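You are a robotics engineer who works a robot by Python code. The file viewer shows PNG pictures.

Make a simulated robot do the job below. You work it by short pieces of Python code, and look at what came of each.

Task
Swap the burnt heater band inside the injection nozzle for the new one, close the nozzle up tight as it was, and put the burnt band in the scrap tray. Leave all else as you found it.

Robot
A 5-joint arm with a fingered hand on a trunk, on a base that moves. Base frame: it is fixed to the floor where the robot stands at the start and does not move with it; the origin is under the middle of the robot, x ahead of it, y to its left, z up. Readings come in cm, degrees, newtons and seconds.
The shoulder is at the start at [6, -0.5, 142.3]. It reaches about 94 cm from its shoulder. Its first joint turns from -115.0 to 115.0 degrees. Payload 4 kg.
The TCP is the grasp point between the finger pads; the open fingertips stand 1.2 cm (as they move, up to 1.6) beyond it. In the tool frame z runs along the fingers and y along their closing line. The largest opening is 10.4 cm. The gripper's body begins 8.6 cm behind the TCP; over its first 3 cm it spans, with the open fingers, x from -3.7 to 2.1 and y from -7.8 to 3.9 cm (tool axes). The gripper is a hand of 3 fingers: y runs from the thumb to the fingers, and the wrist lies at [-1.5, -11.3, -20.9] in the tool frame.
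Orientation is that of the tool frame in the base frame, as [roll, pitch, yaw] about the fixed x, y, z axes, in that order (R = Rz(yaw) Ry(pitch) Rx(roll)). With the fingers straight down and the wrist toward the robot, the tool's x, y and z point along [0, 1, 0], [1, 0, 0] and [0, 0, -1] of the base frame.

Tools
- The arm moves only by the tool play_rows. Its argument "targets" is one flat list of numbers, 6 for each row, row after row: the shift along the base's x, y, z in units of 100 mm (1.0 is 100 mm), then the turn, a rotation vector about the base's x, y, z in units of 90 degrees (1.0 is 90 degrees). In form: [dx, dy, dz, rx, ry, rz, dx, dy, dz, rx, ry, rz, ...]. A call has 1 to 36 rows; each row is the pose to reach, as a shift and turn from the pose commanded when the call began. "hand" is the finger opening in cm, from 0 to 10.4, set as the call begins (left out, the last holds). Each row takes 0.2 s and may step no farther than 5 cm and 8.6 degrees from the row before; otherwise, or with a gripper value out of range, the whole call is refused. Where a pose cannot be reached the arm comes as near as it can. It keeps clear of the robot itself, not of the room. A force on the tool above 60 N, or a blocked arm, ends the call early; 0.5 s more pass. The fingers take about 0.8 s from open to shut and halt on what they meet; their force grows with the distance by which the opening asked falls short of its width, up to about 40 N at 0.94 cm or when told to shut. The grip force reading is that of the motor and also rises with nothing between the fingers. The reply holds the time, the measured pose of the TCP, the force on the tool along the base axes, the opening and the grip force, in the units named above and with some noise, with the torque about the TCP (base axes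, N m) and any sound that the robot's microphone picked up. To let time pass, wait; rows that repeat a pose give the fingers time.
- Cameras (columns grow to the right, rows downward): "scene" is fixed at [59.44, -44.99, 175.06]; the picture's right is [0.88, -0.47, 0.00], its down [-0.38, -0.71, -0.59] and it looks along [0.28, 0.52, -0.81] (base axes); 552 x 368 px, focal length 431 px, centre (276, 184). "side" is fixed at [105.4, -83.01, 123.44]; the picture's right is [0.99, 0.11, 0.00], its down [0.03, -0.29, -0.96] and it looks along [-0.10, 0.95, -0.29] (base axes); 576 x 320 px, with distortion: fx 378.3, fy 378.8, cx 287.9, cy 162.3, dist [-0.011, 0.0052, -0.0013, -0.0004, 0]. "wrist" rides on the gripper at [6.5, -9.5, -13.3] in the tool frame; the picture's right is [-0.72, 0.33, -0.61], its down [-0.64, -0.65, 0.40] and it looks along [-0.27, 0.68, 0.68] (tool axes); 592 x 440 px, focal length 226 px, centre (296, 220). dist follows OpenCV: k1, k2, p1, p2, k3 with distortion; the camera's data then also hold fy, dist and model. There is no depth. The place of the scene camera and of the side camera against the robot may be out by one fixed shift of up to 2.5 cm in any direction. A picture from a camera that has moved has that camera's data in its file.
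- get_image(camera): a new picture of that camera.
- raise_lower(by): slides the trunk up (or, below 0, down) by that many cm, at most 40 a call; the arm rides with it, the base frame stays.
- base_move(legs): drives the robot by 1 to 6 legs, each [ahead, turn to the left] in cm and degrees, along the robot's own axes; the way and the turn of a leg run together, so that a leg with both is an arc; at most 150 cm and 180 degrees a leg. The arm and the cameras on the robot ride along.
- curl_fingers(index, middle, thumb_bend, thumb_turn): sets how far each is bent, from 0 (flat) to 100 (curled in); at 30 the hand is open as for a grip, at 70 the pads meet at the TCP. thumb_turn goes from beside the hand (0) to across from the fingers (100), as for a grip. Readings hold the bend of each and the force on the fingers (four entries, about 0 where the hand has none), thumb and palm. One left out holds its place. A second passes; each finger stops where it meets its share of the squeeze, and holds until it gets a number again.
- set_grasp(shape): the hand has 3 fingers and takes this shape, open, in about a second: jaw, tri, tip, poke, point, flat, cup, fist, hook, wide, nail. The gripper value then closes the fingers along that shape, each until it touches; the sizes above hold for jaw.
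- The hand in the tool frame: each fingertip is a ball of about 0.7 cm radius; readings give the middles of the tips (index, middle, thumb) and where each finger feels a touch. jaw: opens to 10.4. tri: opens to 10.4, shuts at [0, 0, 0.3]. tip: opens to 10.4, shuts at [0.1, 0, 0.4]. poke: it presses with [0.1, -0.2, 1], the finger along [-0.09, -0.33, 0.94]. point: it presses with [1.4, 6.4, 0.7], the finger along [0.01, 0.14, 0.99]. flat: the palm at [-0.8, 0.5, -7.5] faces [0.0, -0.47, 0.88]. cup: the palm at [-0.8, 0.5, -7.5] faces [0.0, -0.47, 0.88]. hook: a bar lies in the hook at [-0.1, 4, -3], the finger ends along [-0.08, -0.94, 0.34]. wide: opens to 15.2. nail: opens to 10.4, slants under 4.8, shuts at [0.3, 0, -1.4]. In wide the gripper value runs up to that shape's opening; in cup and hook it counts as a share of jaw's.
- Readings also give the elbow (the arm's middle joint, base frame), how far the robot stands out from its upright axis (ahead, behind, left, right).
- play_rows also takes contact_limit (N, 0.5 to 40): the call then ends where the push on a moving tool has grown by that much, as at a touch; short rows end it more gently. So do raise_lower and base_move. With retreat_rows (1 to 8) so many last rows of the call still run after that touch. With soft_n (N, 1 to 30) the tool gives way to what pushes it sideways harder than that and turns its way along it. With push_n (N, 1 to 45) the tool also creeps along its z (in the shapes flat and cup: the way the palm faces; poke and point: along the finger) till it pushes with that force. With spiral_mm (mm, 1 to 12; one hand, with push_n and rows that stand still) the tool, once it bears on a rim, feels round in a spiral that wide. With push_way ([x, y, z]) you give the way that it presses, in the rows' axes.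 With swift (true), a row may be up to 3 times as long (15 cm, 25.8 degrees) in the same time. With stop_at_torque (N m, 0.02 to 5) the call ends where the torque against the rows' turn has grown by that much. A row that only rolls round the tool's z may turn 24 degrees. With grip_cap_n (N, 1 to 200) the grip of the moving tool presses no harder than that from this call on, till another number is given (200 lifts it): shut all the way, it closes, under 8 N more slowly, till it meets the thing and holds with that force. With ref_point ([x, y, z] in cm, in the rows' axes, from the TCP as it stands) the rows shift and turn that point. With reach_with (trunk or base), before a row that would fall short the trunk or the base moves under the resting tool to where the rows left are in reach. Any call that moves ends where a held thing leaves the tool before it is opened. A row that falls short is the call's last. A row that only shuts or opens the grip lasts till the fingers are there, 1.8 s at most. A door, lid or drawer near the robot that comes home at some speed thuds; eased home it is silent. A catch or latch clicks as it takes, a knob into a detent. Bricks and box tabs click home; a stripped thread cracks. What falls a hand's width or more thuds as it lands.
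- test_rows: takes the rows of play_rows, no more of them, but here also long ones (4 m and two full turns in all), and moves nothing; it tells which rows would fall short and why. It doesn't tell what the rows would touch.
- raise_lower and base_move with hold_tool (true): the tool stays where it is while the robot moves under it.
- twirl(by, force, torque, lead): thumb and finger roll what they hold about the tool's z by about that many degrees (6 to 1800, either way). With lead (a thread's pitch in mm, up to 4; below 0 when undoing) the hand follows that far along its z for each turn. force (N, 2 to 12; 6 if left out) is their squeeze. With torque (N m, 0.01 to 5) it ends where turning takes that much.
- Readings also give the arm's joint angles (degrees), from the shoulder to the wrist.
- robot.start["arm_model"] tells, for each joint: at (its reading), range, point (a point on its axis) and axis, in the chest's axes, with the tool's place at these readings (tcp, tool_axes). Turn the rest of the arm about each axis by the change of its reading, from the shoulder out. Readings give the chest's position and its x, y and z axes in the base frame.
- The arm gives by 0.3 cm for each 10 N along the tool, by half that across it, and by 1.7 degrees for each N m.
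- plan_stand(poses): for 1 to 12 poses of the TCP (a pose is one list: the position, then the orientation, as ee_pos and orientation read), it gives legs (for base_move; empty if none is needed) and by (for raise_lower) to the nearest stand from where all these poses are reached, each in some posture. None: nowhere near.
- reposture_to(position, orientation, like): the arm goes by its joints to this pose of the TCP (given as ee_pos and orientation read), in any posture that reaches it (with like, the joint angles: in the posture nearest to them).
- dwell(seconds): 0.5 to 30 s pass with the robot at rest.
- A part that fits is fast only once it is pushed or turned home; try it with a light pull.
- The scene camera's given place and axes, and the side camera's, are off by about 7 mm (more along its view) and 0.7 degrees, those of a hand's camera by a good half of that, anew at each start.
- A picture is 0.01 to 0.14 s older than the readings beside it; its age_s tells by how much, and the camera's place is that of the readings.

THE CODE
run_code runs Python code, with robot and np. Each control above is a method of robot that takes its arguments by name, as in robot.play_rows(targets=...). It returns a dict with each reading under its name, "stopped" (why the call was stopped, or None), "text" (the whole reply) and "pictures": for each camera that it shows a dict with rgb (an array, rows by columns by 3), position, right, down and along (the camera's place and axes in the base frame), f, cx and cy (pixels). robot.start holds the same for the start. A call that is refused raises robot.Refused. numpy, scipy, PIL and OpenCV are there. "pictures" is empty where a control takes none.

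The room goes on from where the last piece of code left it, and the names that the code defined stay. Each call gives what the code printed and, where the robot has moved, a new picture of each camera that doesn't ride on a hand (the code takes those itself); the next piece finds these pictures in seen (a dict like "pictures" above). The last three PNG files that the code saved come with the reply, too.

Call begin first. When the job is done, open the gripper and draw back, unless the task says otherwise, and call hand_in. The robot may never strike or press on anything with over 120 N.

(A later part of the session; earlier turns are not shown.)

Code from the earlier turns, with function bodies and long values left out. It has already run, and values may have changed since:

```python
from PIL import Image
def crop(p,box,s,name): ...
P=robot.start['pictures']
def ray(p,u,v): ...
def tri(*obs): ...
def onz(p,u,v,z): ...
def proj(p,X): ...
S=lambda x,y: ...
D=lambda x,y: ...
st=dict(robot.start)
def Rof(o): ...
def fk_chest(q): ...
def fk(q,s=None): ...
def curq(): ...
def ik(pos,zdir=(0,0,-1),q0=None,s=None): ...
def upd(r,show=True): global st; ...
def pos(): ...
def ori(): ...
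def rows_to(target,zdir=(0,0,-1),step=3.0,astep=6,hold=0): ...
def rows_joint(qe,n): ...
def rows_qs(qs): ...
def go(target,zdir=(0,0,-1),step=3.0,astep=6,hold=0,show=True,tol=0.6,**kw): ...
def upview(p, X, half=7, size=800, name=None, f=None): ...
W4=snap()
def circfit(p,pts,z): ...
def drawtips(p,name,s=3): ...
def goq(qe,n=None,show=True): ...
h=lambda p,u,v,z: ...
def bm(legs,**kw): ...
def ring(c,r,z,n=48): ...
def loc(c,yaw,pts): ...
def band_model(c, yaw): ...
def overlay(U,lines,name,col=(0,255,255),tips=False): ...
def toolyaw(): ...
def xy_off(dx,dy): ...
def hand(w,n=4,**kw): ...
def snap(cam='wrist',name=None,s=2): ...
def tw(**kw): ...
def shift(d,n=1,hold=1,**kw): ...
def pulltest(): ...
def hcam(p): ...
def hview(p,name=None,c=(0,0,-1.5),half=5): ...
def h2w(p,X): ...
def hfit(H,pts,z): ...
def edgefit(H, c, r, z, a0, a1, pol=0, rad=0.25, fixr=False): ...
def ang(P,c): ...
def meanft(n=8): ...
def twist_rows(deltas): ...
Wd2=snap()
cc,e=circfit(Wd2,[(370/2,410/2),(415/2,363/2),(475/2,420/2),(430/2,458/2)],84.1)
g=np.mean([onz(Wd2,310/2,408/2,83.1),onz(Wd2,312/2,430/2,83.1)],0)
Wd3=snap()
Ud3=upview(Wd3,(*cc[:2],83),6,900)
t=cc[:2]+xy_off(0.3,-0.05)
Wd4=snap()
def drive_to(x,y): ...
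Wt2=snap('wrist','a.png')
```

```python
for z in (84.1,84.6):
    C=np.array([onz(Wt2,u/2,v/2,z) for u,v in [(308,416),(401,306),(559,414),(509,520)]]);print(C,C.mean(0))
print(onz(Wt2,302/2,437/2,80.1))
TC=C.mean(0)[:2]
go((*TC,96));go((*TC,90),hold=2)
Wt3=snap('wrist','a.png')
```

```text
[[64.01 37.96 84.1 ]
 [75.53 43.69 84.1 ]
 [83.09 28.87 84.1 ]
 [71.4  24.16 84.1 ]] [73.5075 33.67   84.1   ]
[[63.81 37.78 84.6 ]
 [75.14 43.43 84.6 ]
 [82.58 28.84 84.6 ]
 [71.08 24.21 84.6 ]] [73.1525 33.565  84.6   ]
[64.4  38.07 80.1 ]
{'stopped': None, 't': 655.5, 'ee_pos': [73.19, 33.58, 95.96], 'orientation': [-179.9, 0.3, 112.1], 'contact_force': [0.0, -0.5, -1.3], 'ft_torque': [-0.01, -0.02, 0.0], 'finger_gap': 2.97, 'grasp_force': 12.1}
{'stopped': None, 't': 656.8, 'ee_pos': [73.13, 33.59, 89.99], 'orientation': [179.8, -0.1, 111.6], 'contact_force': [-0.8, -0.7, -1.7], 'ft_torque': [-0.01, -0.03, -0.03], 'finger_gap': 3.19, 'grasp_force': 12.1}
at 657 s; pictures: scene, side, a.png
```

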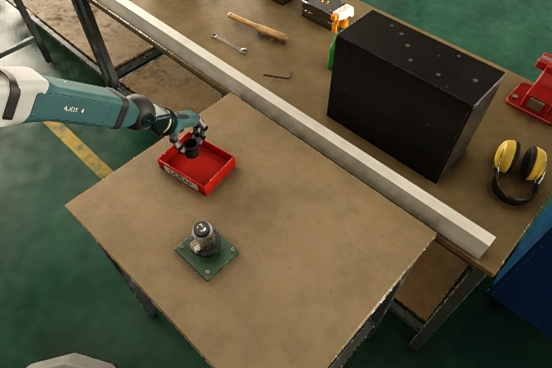

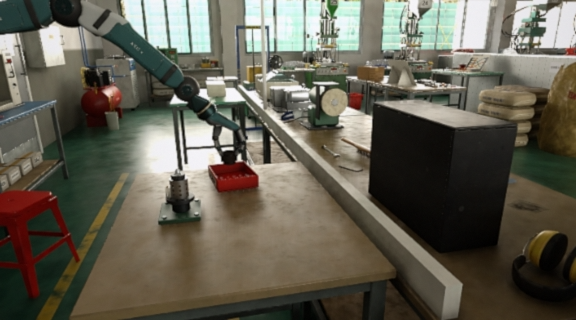

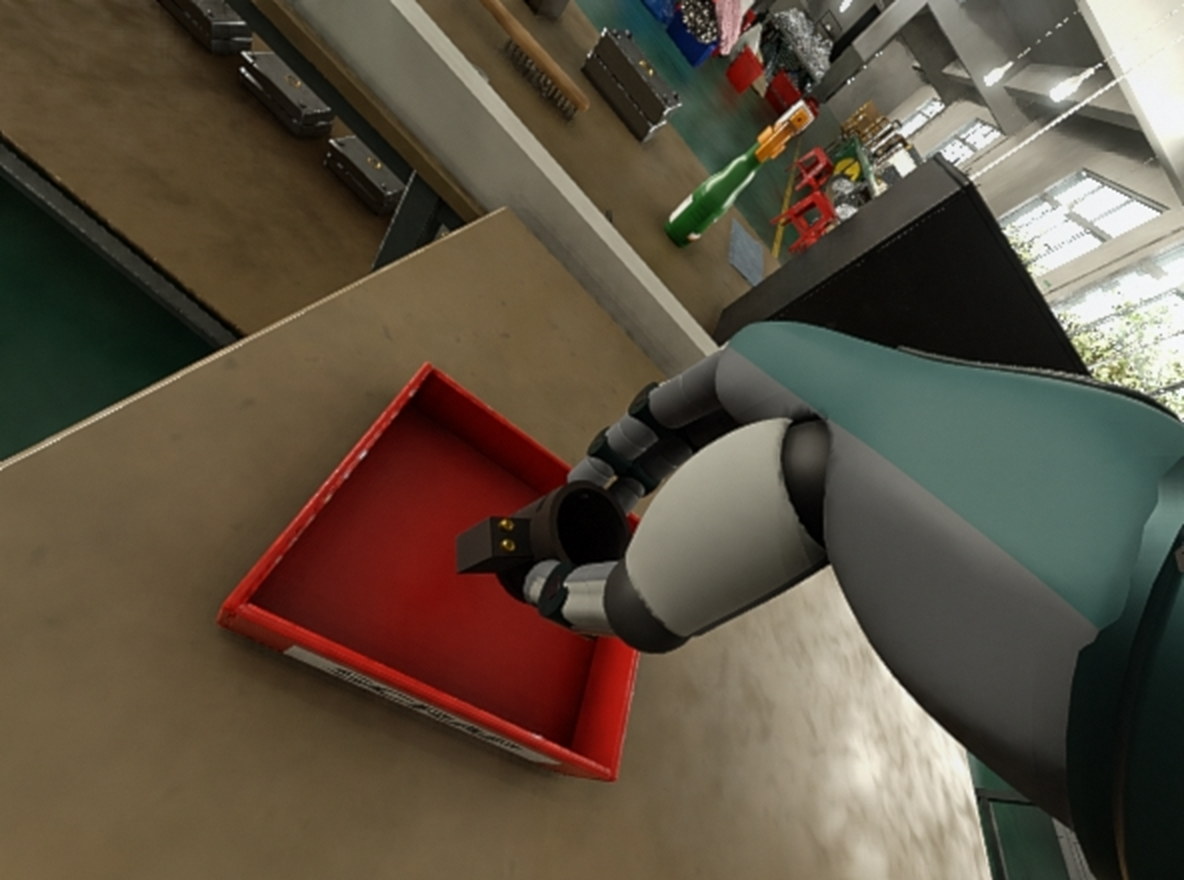

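```python
go((*TC,85.6),step=1,contact_limit=3)
r=go((*TC,83.2),step=0.12,contact_limit=3)
r=upd(robot.dwell(seconds=0.6));print(st.get('mean force'))
assert st['mean force'][2]>-0.4
hand(4.4);hand(5.6)
shift([0,0,10],n=8,contact_limit=4)
Wt4=snap('wrist','a.png')
```

```text
{'stopped': None, 't': 659.0, 'ee_pos': [73.15, 33.55, 85.58], 'orientation': [180.0, 0.0, 111.7], 'contact_force': [1.3, -0.1, -0.8], 'ft_torque': [0.01, -0.02, 0.0], 'finger_gap': 3.15, 'grasp_force': 12.3}
{'stopped': "stopped in row 16: the force on the tool changed by as much as was asked; the commanded pose now lies on the row's line, as far along as the tool got", 't': 662.8, 'ee_pos': [73.24, 33.58, 84.07], 'orientation': [180.0, 0.0, 111.7], 'contact_force': [0.1, 0.0, 1.5], 'ft_torque': [0.0, -0.02, -0.01], 'finger_gap': 3.17, 'grasp_force': 12.0}
{'stopped': None, 't': 663.4, 'ee_pos': [73.24, 33.57, 84.07], 'orientation': [180.0, 0.0, 111.7], 'contact_force': [0.4, 0.1, 1.2], 'ft_torque': [-0.04, -0.07, 0.02], 'finger_gap': 3.17, 'grasp_force': 12.6}
[-0.42, 0.25, 1.25]
{'stopped': None, 't': 664.9, 'ee_pos': [73.24, 33.58, 84.04], 'orientation': [180.0, 0.0, 111.7], 'contact_force': [-0.1, 1.0, 0.1], 'ft_torque': [0.04, 0.0, -0.03], 'finger_gap': 4.38, 'grasp_force': 0.1}
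[[0.6, 2.93, 0.34], [-1.06, 2.93, 0.35], [-0.08, -3.01, 0.29]] [0.1, 0.1, 0.0, 0.0, 0.0, 0.0] []
{'stopped': None, 't': 666.1, 'ee_pos': [73.24, 33.58, 84.04], 'orientation': [180.0, 0.0, 111.7], 'contact_force': [0.6, 1.0, -0.7], 'ft_torque': [0.01, -0.01, -0.01], 'finger_gap': 5.43, 'grasp_force': 0.0}
[[0.68, 3.48, 0.46], [-1.17, 3.61, 0.37], [0.01, -3.58, 0.33]] [0.0, 0.1, 0.1, 0.1, 0.1, 0.1] []
{'stopped': None, 't': 670.5, 'ee_pos': [73.1, 33.37, 93.96], 'orientation': [180.0, 0.0, 111.7], 'contact_force': [0.7, 0.3, 0.1], 'ft_torque': [0.01, -0.03, 0.04], 'finger_gap': 5.43, 'grasp_force': 0.1}
at 671 s; pictures: scene, side, a.png
```

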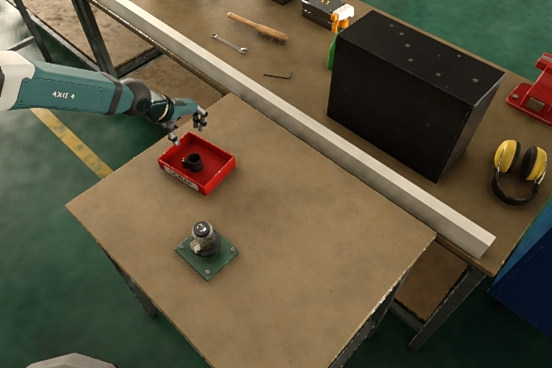

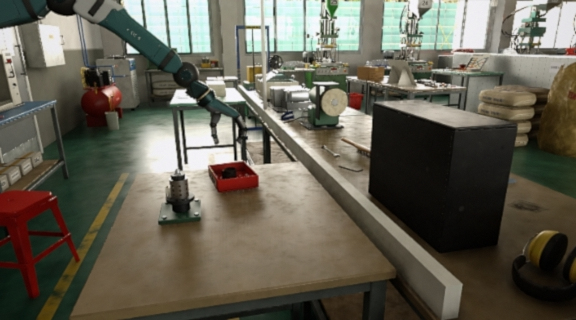

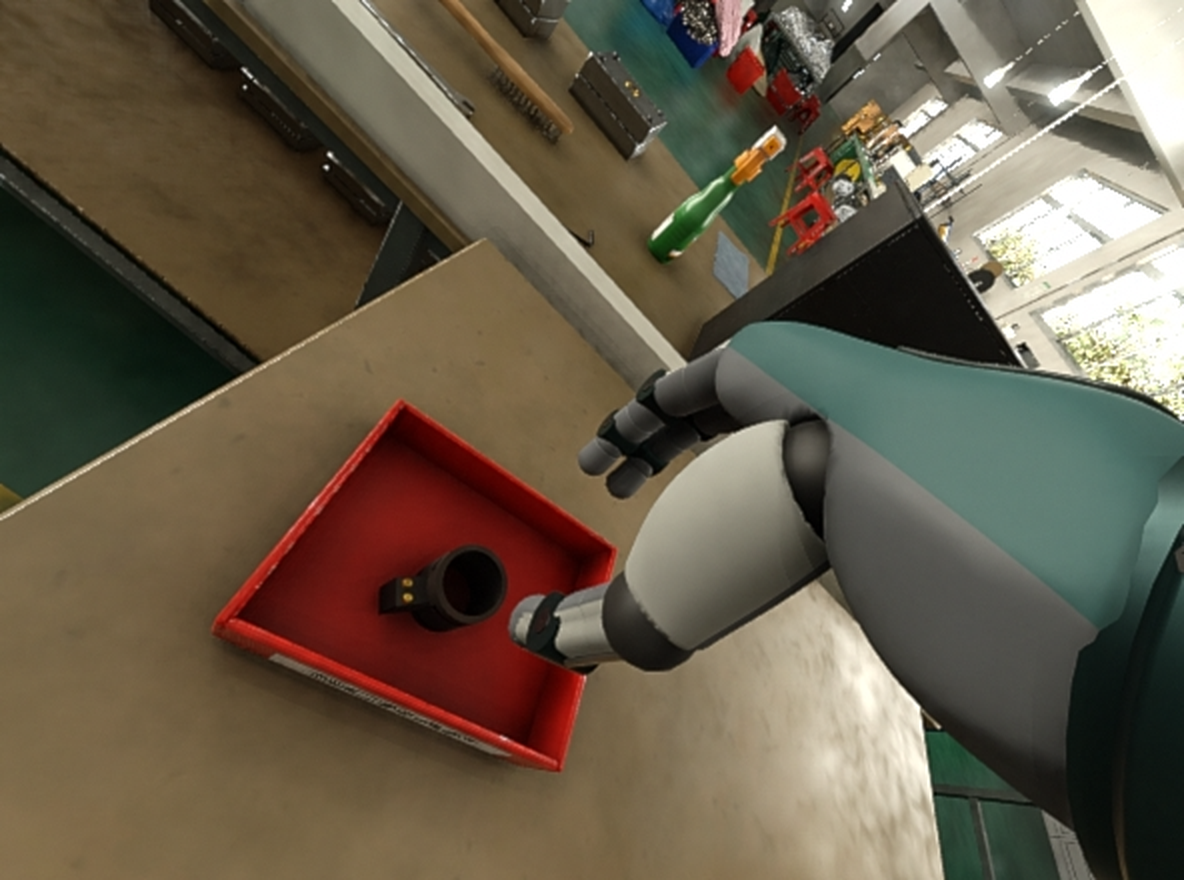

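```python
go((62,24,101));hand(10.4,grip_cap_n=200);go((52,-3,100));go((53.8,-4.1,86.5),hold=2)
Wz=snap();Uz=upview(Wz,(66.3,7.6,87.5),7,700)
W4c=dict(W4);W4c['position']=W4['position']+Rof([179.9,0.2,84.2])@np.array([-0.19,0.3,0.4])
U4c=upview(W4c,(66.3,7.6,87.5),7,700)
Image.fromarray(np.hstack([U4c['rgb'],Uz['rgb']])).save('a.png')
go((52,-3,98));go((40,8,102),hold=2)
upd(robot.dwell(seconds=2))
Sc=snap('scene')
Image.fromarray(np.hstack([P['scene']['rgb'],Sc['rgb']])).resize((1656,552),Image.LANCZOS).save('b.png')
```

```text
{'stopped': None, 't': 672.3, 'ee_pos': [62.09, 24.19, 101.12], 'orientation': [-179.7, 0.1, 107.3], 'contact_force': [-0.7, 0.0, -0.5], 'ft_torque': [0.02, 0.0, 0.0], 'finger_gap': 5.43, 'grasp_force': 0.0}
{'stopped': None, 't': 673.9, 'ee_pos': [62.06, 24.16, 101.14], 'orientation': [-179.7, 0.1, 107.3], 'contact_force': [0.3, 0.1, -0.1], 'ft_torque': [-0.02, 0.01, -0.02], 'finger_gap': 10.42, 'grasp_force': 0.1}
[[0.57, 5.84, 0.35], [-1.08, 5.83, 0.44], [-0.11, -6.05, 0.22]] [0.0, 0.1, 0.0, 0.0, 0.0, 0.0] []
{'stopped': None, 't': 677.0, 'ee_pos': [52.02, -3.21, 99.94], 'orientation': [179.9, 0.2, 78.2], 'contact_force': [-0.8, 0.2, -0.5], 'ft_torque': [0.03, 0.03, 0.0], 'finger_gap': 10.42, 'grasp_force': 0.0}
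{'stopped': None, 't': 678.6, 'ee_pos': [53.7, -4.18, 86.48], 'orientation': [179.8, -0.1, 77.4], 'contact_force': [0.0, 0.7, 0.4], 'ft_torque': [0.01, -0.02, 0.04], 'finger_gap': 10.42, 'grasp_force': 0.0}
{'stopped': None, 't': 679.8, 'ee_pos': [52.08, -2.82, 98.09], 'orientation': [-179.8, -0.4, 78.1], 'contact_force': [-0.6, 0.2, -0.5], 'ft_torque': [0.01, -0.01, 0.0], 'finger_gap': 10.42, 'grasp_force': 0.0}
IK err 3.575801082383286 [ 44.49669967  15.72970647 147.         -15.79402097  -0.75755336]
{'stopped': None, 't': 681.1, 'ee_pos': [44.35, 3.83, 100.57], 'orientation': [-179.6, 0.0, 86.2], 'contact_force': [0.6, -0.4, -0.9], 'ft_torque': [-0.03, 0.02, 0.01], 'finger_gap': 10.42, 'grasp_force': 0.1}
out of reach, approached as far as the arm can: row 4 (row 4: joint 3 at its end (1 is at the shoulder); short by 0.5 cm and 0.0 degrees)
t: 681.1
ee_pos: [44.35, 3.83, 100.57]
orientation: [-179.6, 0.0, 86.2]
contact_force: [0.6, -0.4, -0.9]
ft_torque: [-0.03, 0.02, 0.01]
finger_gap: 10.42
grasp_force: 0.1
shape: jaw
bend: [30.0, 30.0, 30.0, 97.0]
finger forces: [0.0, 0.0, 0.1, 0.0, 0.0, 0.1]
fingertips: [[0.62, 6.0, 0.29], [-1.08, 5.83, 0.44], [-0.11, -6.05, 0.22]]
joint angles: [51.2, 20.0, 0.0, 146.7, 0.0, -23.3, -0.1]
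elbow: [21.41, 4.21, 155.19]
out of reach, approached as far as the arm can: row 4 (row 4: joint 3 at its end (1 is at the shoulder); short by 0.5 cm and 0.0 degrees)
joints allow a turn about the tool's z of: [0.0, 0.0]
trunk travel left (down, up): [-75.9, 23.1]
robot x, y, heading: [2.05, 0.71, 47.1]
stands out: [36.3, 28.6, 32.6, 35.9]
chest position: [2.04, 0.67, 124.58]
chest axes: [[0.6795, 0.7337, -0.0001], [-0.7337, 0.6795, 0.0003], [0.0002, -0.0001, 1.0]]
Traceback (most recent call last):
  File "code79", line 7, in <module>
    go((52,-3,98));go((40,8,102),hold=2)
                   ~~^^^^^^^^^^^^^^^^^^^
  File "code7", line 7, in go
    print(r['text']);raise RuntimeError('move fell short')
                     ^^^^^^^^^^^^^^^^^^^^^^^^^^^^^^^^^^^^^
RuntimeError: move fell short
at 681 s; pictures: scene, side, a.png
```

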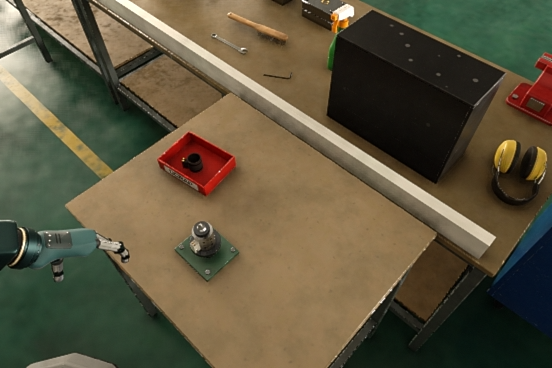

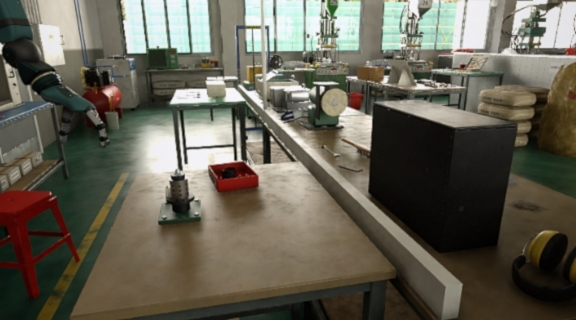

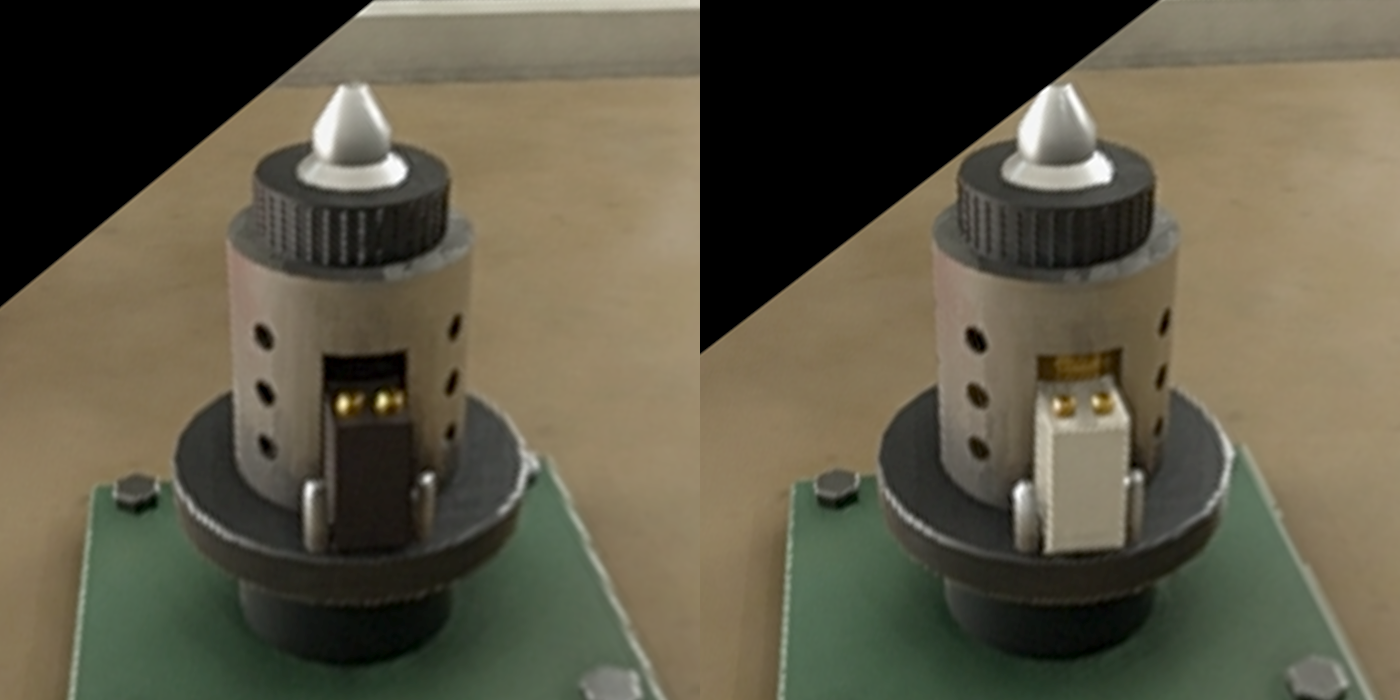

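```python
upd(robot.raise_lower(by=10));upd(robot.dwell(seconds=2))
Sc=snap('scene')
Image.fromarray(np.hstack([P['scene']['rgb'],Sc['rgb']])).resize((1656,552),Image.LANCZOS).save('b.png')
```

```text
{'stopped': None, 't': 682.9, 'ee_pos': [44.2, 4.12, 110.4], 'orientation': [-179.5, 0.0, 86.1], 'contact_force': [0.1, -0.2, 0.1], 'ft_torque': [0.02, 0.0, -0.02], 'finger_gap': 10.42, 'grasp_force': 0.1}
{'stopped': None, 't': 684.9, 'ee_pos': [44.21, 4.11, 110.45], 'orientation': [-179.5, 0.0, 86.1], 'contact_force': [-0.2, -0.6, -0.6], 'ft_torque': [0.03, -0.04, 0.02], 'finger_gap': 10.42, 'grasp_force': 0.1}
at 685 s; pictures: scene, side, b.png
```

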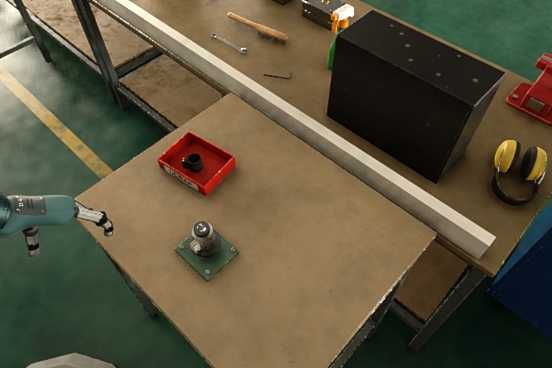

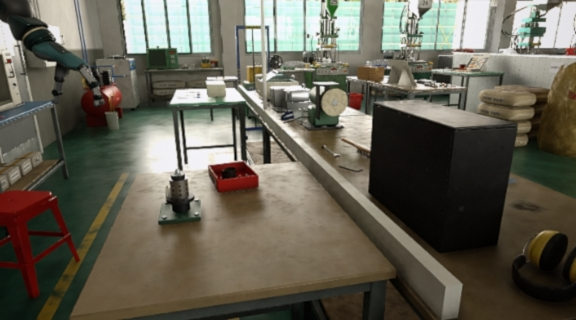

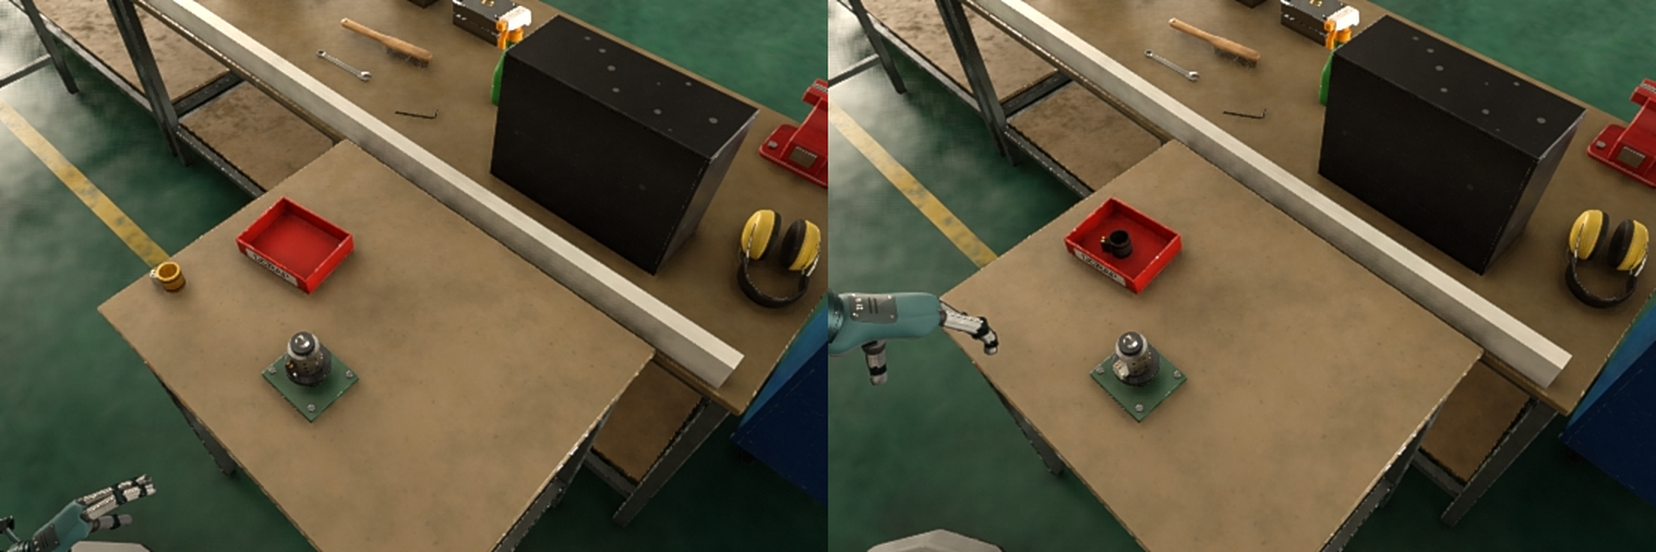

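Request:
hand_in()

```text
Handed in.
```

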